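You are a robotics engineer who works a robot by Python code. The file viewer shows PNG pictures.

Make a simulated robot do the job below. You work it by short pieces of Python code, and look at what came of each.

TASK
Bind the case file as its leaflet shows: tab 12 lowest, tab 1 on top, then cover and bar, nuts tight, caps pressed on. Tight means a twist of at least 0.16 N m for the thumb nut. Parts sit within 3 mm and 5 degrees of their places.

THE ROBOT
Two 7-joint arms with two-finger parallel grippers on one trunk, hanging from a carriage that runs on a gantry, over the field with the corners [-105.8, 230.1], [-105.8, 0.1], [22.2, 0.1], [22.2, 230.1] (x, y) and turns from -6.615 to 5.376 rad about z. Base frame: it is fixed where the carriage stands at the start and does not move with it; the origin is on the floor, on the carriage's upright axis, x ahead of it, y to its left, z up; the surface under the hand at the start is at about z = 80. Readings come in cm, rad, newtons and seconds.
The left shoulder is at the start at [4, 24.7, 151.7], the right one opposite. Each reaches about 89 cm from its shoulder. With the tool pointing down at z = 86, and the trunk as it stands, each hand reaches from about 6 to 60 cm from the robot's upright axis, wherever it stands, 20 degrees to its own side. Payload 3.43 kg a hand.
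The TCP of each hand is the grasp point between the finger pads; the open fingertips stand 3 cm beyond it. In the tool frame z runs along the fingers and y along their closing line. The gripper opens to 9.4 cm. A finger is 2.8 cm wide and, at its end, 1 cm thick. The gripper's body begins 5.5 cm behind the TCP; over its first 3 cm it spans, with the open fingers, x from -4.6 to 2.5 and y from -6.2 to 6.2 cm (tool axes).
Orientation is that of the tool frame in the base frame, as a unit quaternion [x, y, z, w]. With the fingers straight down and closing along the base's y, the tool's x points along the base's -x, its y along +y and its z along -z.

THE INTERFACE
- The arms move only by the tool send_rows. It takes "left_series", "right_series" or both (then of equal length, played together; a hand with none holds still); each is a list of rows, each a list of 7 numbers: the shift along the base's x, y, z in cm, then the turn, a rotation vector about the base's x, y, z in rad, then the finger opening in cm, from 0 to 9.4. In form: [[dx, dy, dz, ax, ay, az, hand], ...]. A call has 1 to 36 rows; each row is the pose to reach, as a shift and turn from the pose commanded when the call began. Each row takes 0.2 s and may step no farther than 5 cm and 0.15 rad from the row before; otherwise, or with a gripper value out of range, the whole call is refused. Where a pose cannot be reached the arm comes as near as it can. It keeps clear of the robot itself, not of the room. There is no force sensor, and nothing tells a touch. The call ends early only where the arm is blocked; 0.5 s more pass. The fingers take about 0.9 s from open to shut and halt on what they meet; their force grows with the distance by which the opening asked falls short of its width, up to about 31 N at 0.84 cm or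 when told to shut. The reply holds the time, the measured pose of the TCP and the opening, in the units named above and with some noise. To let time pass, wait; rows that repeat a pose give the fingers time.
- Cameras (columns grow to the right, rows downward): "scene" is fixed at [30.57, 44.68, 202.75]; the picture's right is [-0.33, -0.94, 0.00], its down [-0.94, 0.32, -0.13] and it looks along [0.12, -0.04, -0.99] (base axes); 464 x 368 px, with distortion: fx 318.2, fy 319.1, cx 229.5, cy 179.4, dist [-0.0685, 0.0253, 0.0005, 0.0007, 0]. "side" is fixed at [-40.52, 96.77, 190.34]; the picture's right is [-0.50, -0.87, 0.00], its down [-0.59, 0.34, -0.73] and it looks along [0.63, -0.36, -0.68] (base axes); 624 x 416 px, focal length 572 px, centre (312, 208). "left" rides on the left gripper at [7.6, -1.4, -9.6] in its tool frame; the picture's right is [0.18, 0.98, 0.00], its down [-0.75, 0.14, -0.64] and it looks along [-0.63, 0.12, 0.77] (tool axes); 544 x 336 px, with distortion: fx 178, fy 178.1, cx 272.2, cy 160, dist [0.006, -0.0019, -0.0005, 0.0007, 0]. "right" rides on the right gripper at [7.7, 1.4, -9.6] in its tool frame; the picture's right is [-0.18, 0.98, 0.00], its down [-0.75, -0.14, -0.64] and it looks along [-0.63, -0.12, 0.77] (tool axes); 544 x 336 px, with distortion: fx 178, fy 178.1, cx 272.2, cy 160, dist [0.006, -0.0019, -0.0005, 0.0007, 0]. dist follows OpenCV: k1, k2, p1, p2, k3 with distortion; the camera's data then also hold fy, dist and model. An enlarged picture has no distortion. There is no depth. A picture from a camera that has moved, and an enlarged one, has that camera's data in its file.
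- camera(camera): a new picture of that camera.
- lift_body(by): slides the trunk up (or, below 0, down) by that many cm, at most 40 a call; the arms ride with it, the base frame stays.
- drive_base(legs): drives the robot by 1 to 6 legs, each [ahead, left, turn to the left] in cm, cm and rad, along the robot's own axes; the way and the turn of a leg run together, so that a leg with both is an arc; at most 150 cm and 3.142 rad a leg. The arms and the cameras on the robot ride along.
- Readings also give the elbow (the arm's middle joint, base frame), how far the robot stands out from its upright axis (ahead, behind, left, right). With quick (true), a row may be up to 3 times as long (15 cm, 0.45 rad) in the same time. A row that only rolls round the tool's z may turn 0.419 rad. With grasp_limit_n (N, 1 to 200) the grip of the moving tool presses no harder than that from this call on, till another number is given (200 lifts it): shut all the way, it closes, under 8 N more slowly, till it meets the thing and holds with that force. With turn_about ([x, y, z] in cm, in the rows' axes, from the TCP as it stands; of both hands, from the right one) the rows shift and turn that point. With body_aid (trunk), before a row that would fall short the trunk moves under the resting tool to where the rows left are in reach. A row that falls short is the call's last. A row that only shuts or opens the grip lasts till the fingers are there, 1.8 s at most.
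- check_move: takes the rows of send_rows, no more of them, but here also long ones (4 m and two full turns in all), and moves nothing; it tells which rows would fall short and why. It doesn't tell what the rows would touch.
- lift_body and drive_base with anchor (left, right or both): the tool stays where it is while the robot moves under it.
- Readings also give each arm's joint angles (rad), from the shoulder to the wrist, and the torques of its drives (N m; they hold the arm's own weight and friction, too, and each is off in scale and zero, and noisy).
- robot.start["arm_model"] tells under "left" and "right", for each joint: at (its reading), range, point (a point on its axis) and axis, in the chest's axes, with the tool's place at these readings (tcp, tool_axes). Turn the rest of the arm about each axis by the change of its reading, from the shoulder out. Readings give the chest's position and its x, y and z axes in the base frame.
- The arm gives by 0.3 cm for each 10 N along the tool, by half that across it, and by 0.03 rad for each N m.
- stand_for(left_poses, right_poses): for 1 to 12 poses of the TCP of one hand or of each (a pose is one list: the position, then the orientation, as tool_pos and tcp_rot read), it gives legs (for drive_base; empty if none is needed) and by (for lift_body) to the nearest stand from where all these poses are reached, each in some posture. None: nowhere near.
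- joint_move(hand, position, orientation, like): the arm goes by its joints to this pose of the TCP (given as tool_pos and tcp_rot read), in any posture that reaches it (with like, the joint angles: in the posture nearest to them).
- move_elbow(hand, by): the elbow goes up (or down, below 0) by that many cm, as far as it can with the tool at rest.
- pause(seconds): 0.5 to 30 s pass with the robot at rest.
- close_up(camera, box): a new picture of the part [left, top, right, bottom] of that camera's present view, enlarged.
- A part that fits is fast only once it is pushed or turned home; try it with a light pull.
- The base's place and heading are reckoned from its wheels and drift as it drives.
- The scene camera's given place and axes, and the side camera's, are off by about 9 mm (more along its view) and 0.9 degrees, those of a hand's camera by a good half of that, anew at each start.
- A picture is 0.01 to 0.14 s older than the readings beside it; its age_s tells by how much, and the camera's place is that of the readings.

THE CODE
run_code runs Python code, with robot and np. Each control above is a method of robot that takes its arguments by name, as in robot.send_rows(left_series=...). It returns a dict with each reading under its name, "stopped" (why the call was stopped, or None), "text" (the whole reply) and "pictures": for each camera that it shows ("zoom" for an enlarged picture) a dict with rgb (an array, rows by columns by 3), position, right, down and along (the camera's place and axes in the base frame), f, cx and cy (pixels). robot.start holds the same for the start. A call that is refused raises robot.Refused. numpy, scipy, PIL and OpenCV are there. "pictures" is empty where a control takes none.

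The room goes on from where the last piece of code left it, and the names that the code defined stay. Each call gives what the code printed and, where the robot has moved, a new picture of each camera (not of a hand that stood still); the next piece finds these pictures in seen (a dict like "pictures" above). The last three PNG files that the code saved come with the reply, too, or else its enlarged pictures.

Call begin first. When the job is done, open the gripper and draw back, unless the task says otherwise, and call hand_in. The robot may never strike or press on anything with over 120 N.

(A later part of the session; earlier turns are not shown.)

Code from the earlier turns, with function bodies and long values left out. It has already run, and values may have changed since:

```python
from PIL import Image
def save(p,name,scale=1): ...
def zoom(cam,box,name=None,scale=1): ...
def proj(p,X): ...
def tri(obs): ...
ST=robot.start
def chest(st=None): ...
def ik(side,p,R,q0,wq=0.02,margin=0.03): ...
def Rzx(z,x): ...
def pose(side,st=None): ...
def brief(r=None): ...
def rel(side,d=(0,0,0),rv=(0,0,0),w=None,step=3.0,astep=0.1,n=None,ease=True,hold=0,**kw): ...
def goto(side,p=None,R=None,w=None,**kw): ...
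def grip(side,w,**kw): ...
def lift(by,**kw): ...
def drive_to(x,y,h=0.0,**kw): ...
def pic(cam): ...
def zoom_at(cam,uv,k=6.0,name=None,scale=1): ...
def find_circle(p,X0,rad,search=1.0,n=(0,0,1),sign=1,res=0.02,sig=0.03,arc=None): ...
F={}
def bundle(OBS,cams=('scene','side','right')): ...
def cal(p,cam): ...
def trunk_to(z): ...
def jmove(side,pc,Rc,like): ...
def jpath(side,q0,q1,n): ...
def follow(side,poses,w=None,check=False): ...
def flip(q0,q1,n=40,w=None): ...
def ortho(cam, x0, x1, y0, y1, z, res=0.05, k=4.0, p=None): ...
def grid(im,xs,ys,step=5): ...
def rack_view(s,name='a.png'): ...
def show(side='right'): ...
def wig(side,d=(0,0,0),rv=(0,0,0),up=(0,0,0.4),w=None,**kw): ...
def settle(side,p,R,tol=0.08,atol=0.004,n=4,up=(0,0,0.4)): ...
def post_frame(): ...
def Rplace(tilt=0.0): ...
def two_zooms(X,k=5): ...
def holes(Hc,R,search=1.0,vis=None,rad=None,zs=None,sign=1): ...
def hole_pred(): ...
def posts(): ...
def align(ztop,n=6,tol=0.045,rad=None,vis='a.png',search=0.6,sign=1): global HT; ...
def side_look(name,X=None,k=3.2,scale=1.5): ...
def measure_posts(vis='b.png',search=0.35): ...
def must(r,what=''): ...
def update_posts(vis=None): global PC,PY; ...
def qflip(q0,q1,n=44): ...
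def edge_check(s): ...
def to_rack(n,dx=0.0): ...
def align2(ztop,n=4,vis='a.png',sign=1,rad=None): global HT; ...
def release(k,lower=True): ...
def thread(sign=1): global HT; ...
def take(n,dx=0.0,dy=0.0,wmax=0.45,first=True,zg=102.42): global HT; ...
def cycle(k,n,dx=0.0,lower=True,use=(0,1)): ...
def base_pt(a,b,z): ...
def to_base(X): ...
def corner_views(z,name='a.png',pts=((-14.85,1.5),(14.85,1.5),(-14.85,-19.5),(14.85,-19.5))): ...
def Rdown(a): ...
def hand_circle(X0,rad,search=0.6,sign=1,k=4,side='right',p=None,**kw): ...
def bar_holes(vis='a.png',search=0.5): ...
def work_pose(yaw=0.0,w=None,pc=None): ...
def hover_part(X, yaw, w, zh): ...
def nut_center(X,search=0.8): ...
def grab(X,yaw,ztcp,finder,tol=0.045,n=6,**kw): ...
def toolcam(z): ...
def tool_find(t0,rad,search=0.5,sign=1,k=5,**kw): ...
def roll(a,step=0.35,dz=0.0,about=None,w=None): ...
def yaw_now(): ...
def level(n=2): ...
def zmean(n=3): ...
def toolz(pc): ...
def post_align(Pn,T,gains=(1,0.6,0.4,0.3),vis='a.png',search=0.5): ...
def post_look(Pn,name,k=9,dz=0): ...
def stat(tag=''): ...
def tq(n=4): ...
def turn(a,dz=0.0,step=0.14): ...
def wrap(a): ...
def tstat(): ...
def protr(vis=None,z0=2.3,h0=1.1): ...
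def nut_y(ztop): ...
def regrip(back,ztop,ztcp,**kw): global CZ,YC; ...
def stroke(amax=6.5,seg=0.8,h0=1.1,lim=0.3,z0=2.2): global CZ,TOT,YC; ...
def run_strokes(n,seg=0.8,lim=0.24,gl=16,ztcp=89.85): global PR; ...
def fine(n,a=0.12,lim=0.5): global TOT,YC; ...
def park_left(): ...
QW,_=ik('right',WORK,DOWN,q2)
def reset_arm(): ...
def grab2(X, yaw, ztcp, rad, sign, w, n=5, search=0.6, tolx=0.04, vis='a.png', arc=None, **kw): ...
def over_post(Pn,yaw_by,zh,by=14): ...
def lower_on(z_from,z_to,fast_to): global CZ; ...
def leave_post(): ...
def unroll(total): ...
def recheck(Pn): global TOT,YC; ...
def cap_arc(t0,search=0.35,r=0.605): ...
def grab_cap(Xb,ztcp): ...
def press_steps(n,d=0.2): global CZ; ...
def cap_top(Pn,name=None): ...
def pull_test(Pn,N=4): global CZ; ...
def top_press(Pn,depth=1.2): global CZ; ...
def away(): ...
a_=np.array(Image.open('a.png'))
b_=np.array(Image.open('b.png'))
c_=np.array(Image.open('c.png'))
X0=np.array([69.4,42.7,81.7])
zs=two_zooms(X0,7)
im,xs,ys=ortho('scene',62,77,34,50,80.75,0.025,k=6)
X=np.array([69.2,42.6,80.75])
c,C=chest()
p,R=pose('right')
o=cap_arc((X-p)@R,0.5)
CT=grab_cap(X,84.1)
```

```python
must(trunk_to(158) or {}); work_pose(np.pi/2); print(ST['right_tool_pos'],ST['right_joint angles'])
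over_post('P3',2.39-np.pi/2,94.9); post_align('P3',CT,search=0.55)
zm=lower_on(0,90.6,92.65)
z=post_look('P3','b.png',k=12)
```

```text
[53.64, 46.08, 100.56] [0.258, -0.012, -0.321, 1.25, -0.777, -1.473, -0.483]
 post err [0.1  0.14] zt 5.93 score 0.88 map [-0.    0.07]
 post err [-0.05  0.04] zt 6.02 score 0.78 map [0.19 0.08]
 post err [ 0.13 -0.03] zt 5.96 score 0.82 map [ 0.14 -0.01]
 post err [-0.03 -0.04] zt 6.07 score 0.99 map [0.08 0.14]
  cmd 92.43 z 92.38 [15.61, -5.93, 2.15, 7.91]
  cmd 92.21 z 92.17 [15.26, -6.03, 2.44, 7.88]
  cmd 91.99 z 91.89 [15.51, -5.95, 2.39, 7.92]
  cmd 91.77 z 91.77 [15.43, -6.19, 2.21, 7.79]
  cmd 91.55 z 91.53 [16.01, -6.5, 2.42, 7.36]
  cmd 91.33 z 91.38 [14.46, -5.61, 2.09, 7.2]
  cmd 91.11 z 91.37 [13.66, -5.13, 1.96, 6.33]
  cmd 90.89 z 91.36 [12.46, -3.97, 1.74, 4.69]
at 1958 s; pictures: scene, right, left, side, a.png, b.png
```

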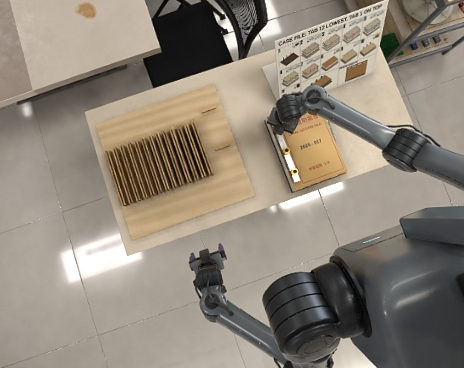

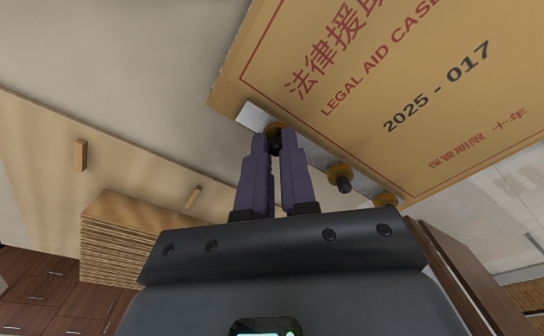

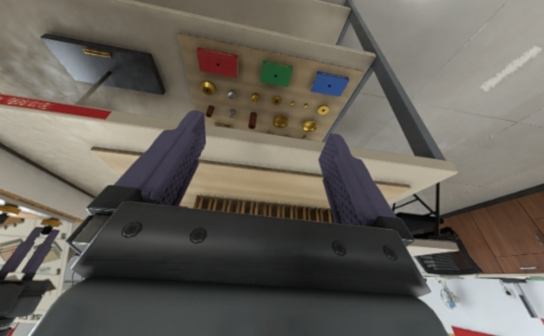

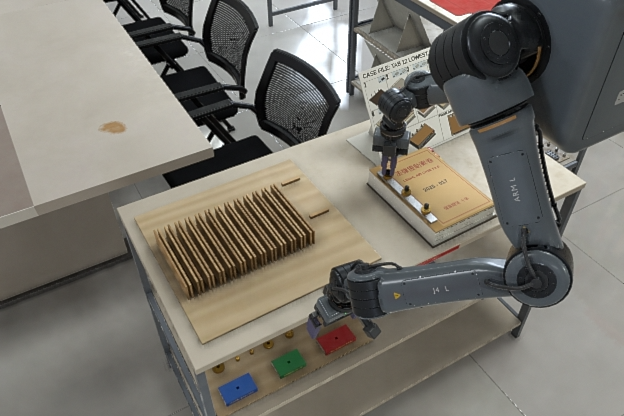

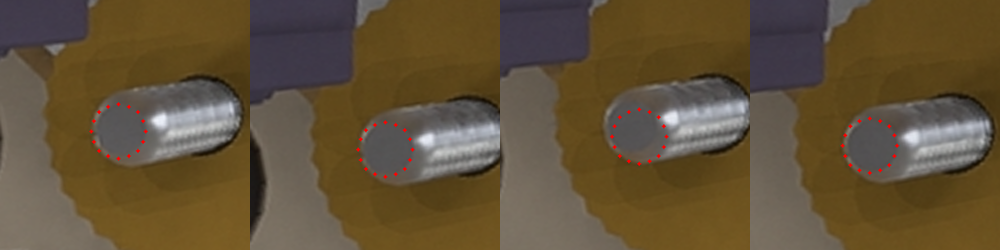

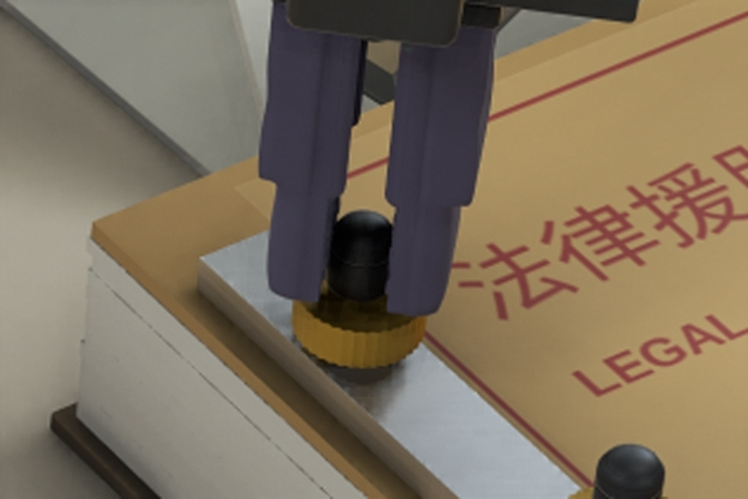

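```python
press_steps(2)
pull_test('P3'); 
a_=np.array(Image.open('a.png')); b_=np.array(Image.open('b.png'))
top_press('P3',depth=1.0)
c_=np.array(Image.open('c.png'))
save(np.hstack([x[100:420,230:520] for x in (a_,b_,c_)]),'d.png',1.3)
```

```text
cmd 90.69 z 91.36 [11.22, -2.15, 1.33, 3.44] cap [-0.05  0.04  3.42] 1.22
  cmd 90.49 z 91.29 [10.05, -2.32, 1.11, 2.47] cap [-0.09  0.04  3.42] 1.22
w 1.29 [16.24, -7.0, 2.29, 7.78]
  cmd 91.37 [55.03, 16.8, 91.32] 1.27 [16.1, -6.91, 2.64, 8.74]
  cmd 91.54 [54.92, 16.97, 91.37] 1.27 [16.95, -7.29, 2.74, 8.38]
  cmd 91.71 [54.86, 16.86, 91.61] 1.27 [16.61, -7.17, 2.65, 8.47]
before (array([ 0.17, -0.06]), 1.79)
  cmd 93.00 z 92.93 [-0.6 -0.5  0.3  0.2] 0.01
  cmd 92.80 z 92.68 [-0.6  0.1  0.1  0.2] 0.01
  cmd 92.60 z 92.52 [-1.1  0.   0.3 -1.1] 0.01
  cmd 92.40 z 92.52 [-2.6  0.2 -0.3 -2. ] 0.01
  cmd 92.20 z 92.51 [-3.6  1.  -0.4 -3.1] 0.01
  cmd 92.00 z 92.50 [-4.6  2.  -0.6 -4.3] 0.01
  cmd 91.80 z 92.64 [-5.7  3.4 -0.8 -4.8] 0.01
  cmd 91.60 z 92.58 [-5.5  4.6 -0.5 -6.1] 0.01
  cmd 91.40 z 92.54 [-7.2  5.  -1.  -7. ] 0.01
after (array([ 0.2 , -0.05]), 1.84)
at 1979 s; pictures: scene, right, side, b.png, c.png, d.png
```

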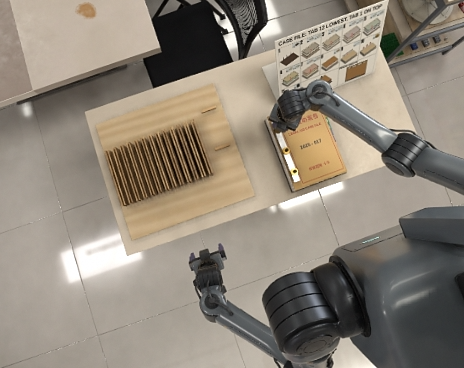

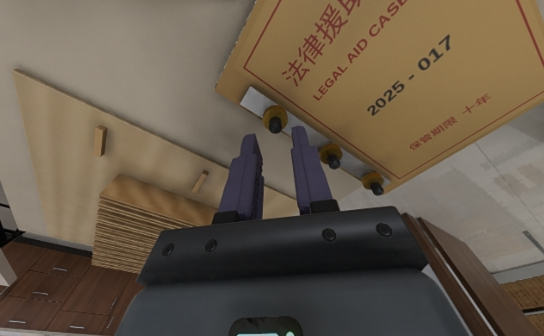

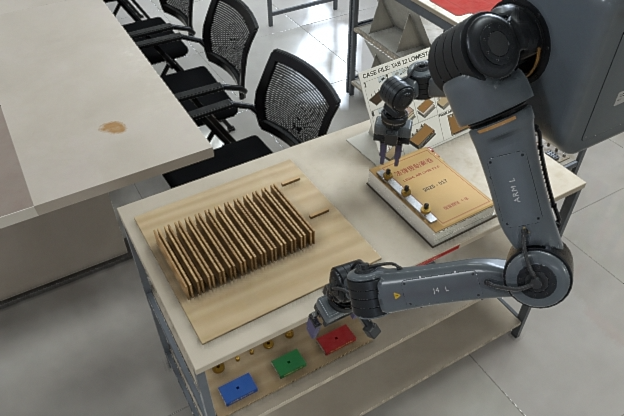

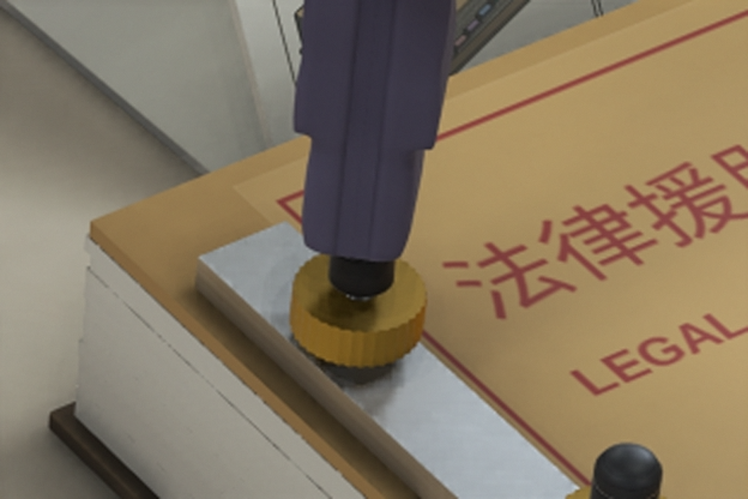

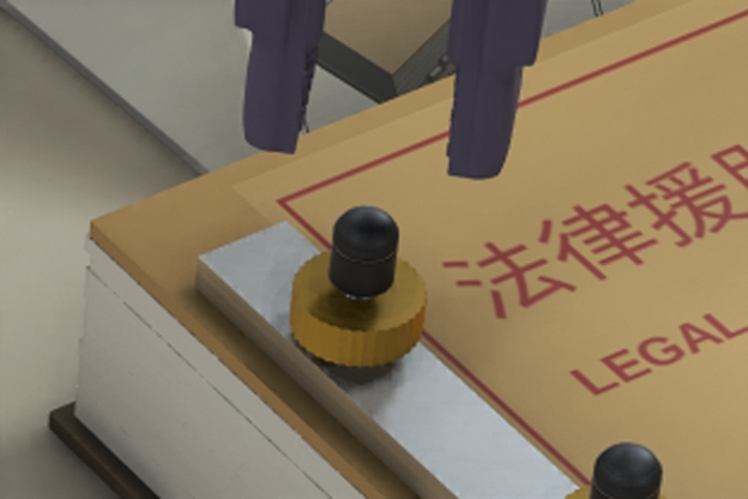

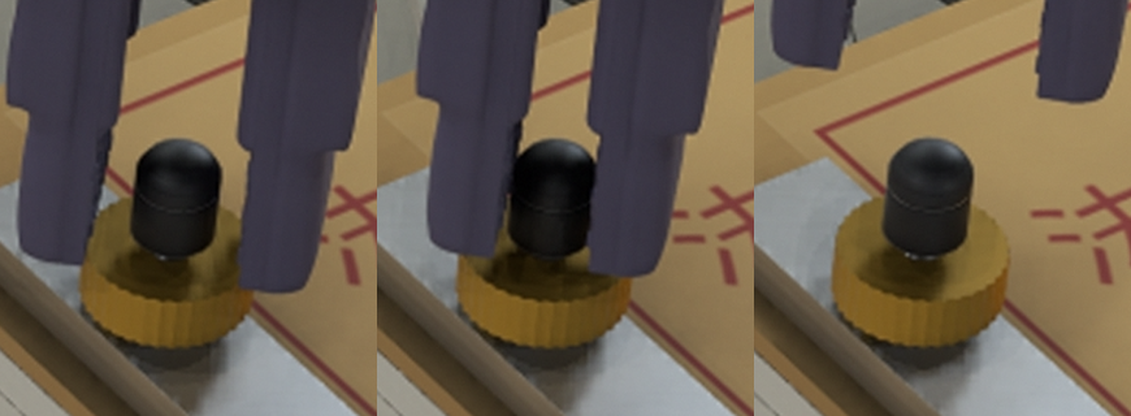

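```python
must(rel('right',[0,0,3])); must(trunk_to(162) or {}); unroll(yaw_now()%(2*np.pi)); must(drive_to(-16,10)); reset_arm()
grip('right',9.4)
c,C=chest(); must(goto('right',c+C@np.array([48,-20,-45.])))
must(trunk_to(149.7) or {})
Rl=Rzx([1,-0.35,0],[0,1,0]); must(goto('left',[20,34,88.6],Rl))
pl=pic('left'); z=zoom_at('left',proj(pl,F['P2']+[0,0,-3])[0],3.2); save(np.rot90(z['rgb'],1).copy(),'a.png',2)
z=zoom('side',[398,118,445,152],'b.png',1.3)
zs=two_zooms(F['P2']+[0,0,-1.2],6)
for n in ('P1','P2','P3'):
    o=[find_circle(z,F[n]+[0.1,0,-1.2],1.31,0.4,sign=0,res=0.02,sig=0.03) for z in zs]; X,e=tri([(z,*q['uv']) for z,q in zip(zs,o)]); print(n,X,np.round(e,2)); F[n]=np.r_[X[:2],88.9]
PC,PY=post_frame(); print(PC,PY)
corner_views(85.6,'c.png',pts=((-14.85,1.6),(14.85,1.6),(-14.85,-19.4),(14.85,-19.4)))
```

```text
[0.173, -0.066, -0.361, 1.33, -0.059, -1.513, 0.428]
P1 [38.356 16.622 87.672] [0.01 0.01]
P2 [46.674 16.712 87.7  ] [0.01 0.01]
P3 [54.984 16.804 87.727] [0.01 0.01]
[46.671 16.712 88.9  ] 0.010959646510468702
at 1999 s; pictures: scene, right, left, side, a.png, b.png, c.png
```

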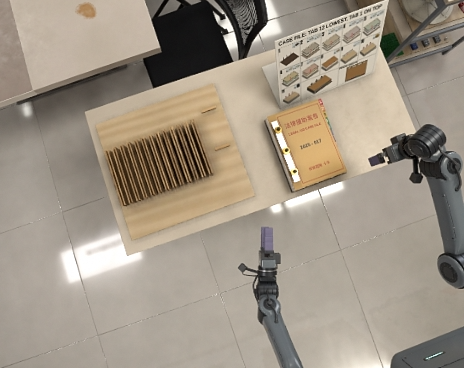

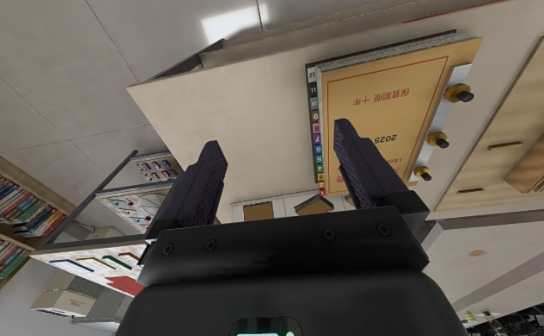

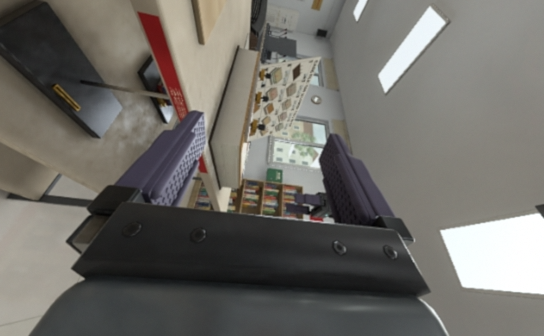

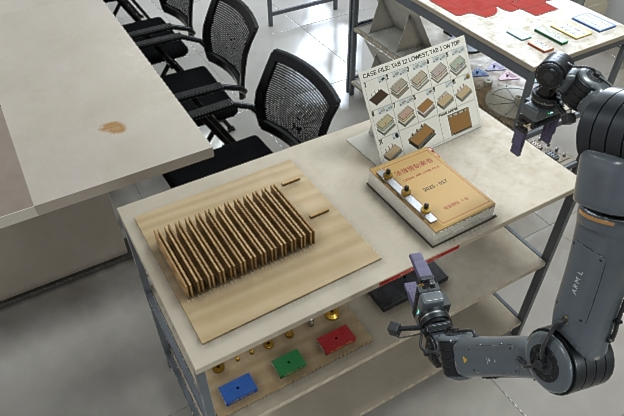

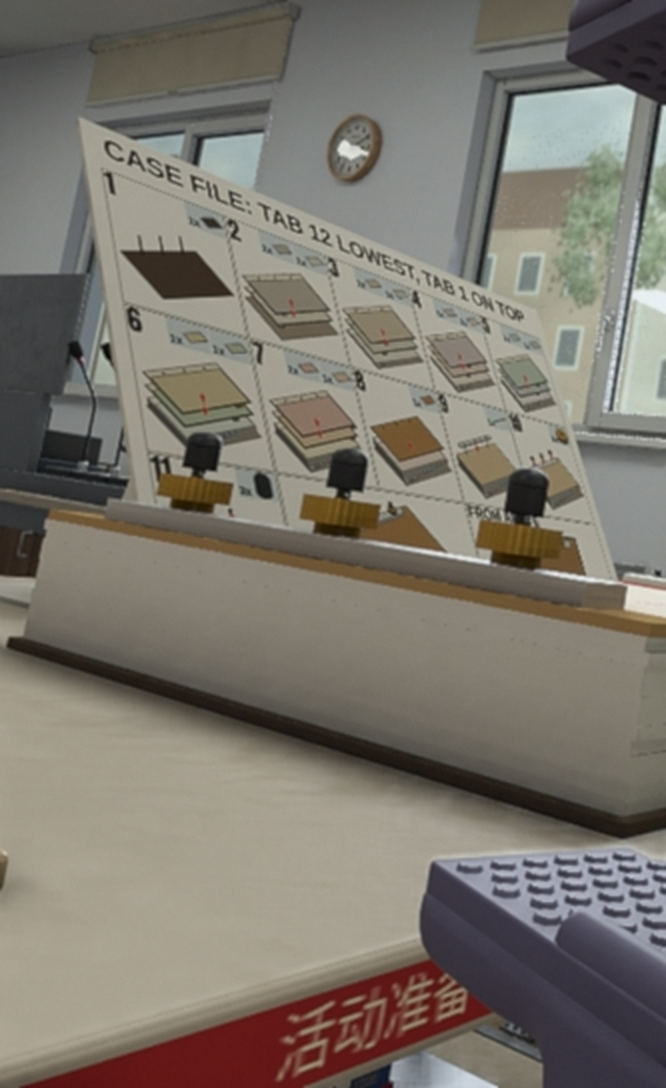

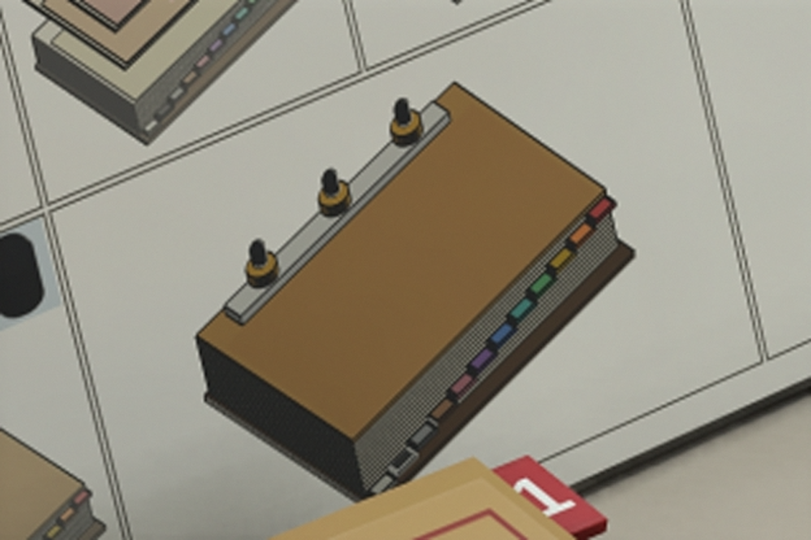

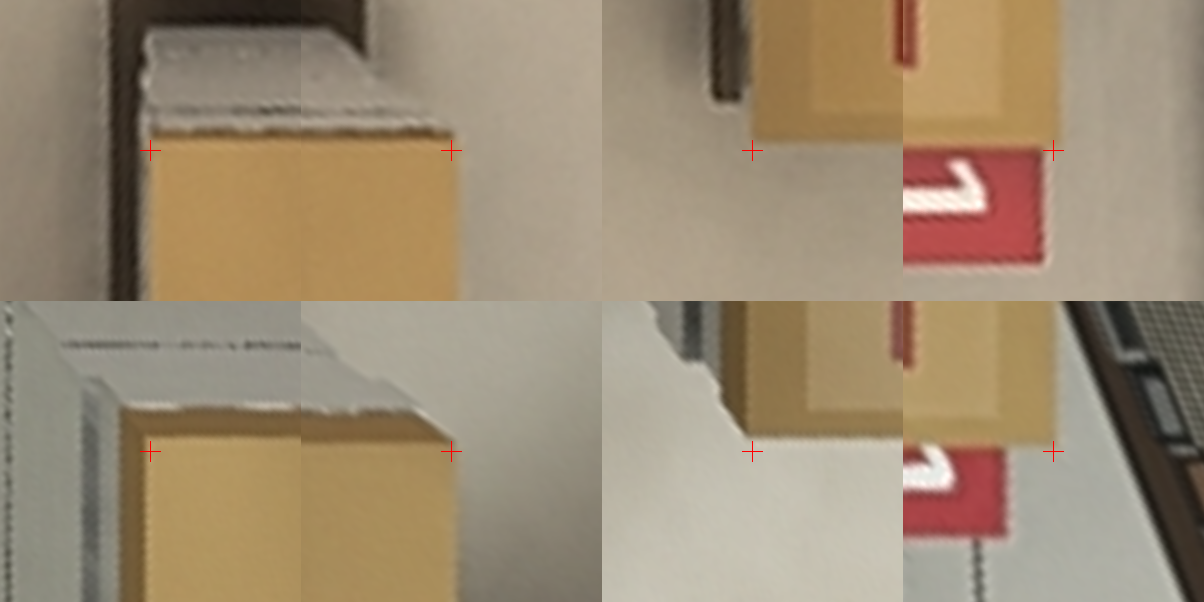

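```python
pr_=cal(pic('right'),'right'); z=zoom('right',[285,50,350,205]); save(np.rot90(z['rgb'],2).copy(),'a.png',2.5)
park_left(); must(trunk_to(160) or {}); must(drive_to(-30,10)); brief()
z=zoom('side',[355,135,505,255],'b.png',1.5)
```

```text
left [-18.0, 52.06, 97.87] [0.002, 0.989, 0.005, 0.147] 9.35 [-0.747, -0.086, 0.702, 1.812, -0.752, -0.712, 0.082]
right [17.83, -9.93, 115.22] [-0.001, 1.0, 0.001, 0.0] 9.38 [0.178, -0.119, 0.068, 1.676, -0.438, -1.874, 0.374]
base [-30.33, 10.32, -0.002] [-30.04, 10.07, 159.9] [1.0, 0.0004, -0.0001] t 2006.9
at 2007 s; pictures: scene, right, left, side, a.png, b.png
```

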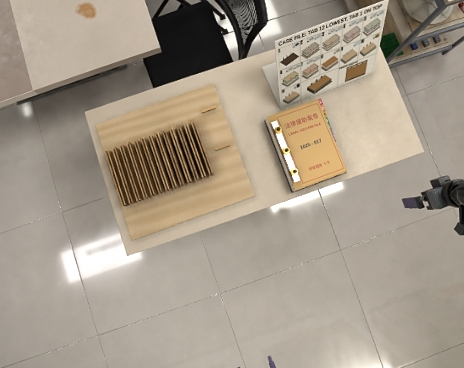

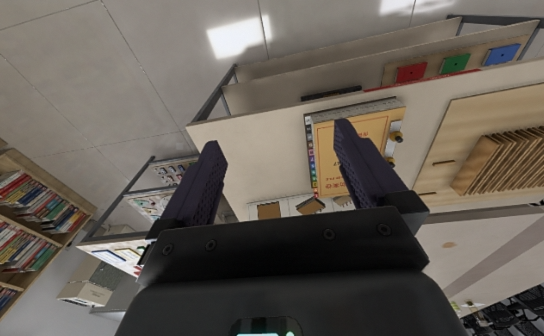

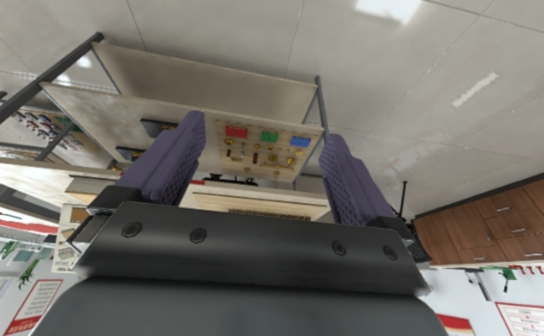

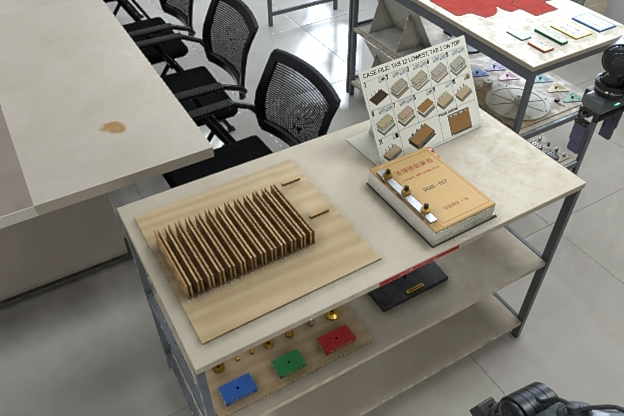

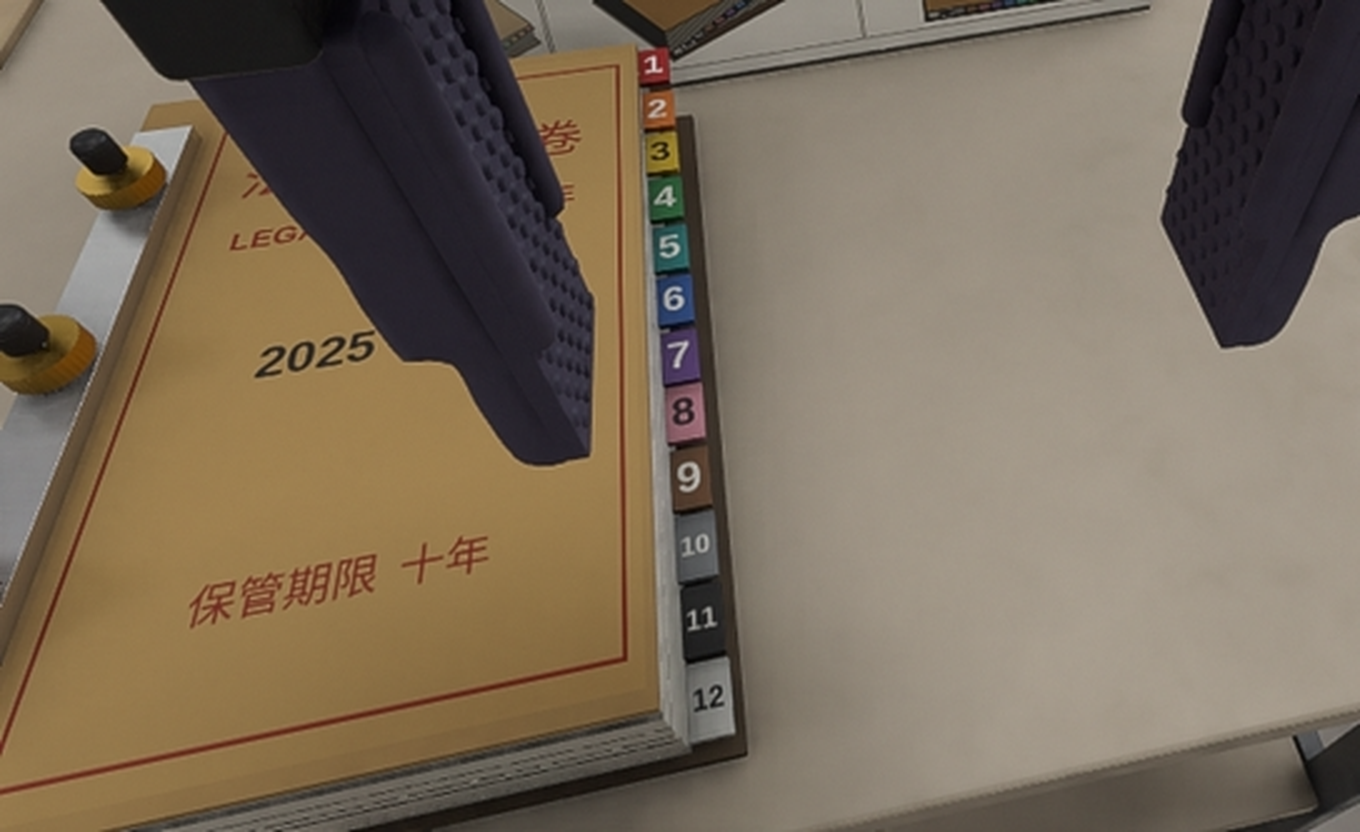

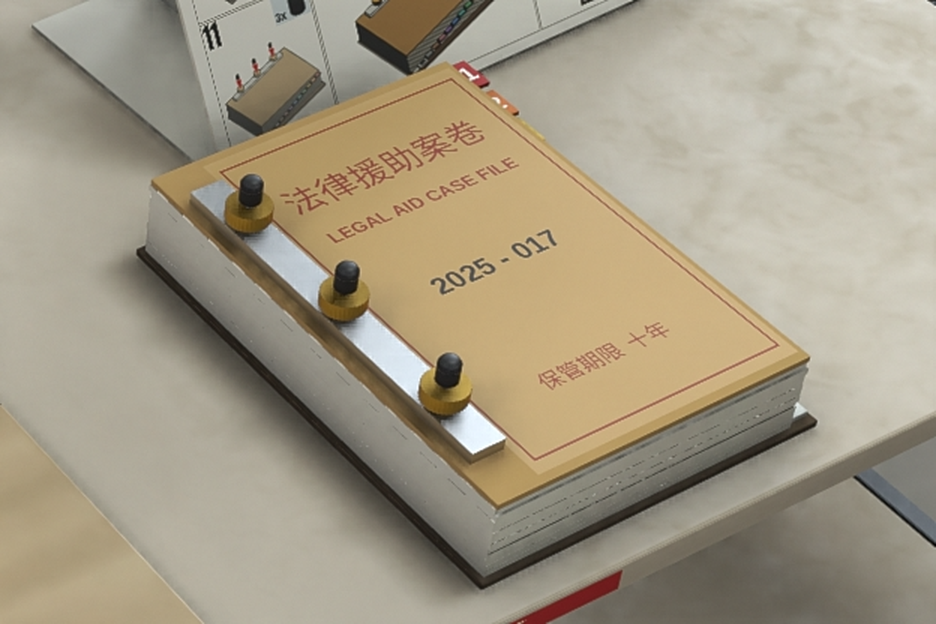

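Request:
hand_in()

```text
Handed in.
```

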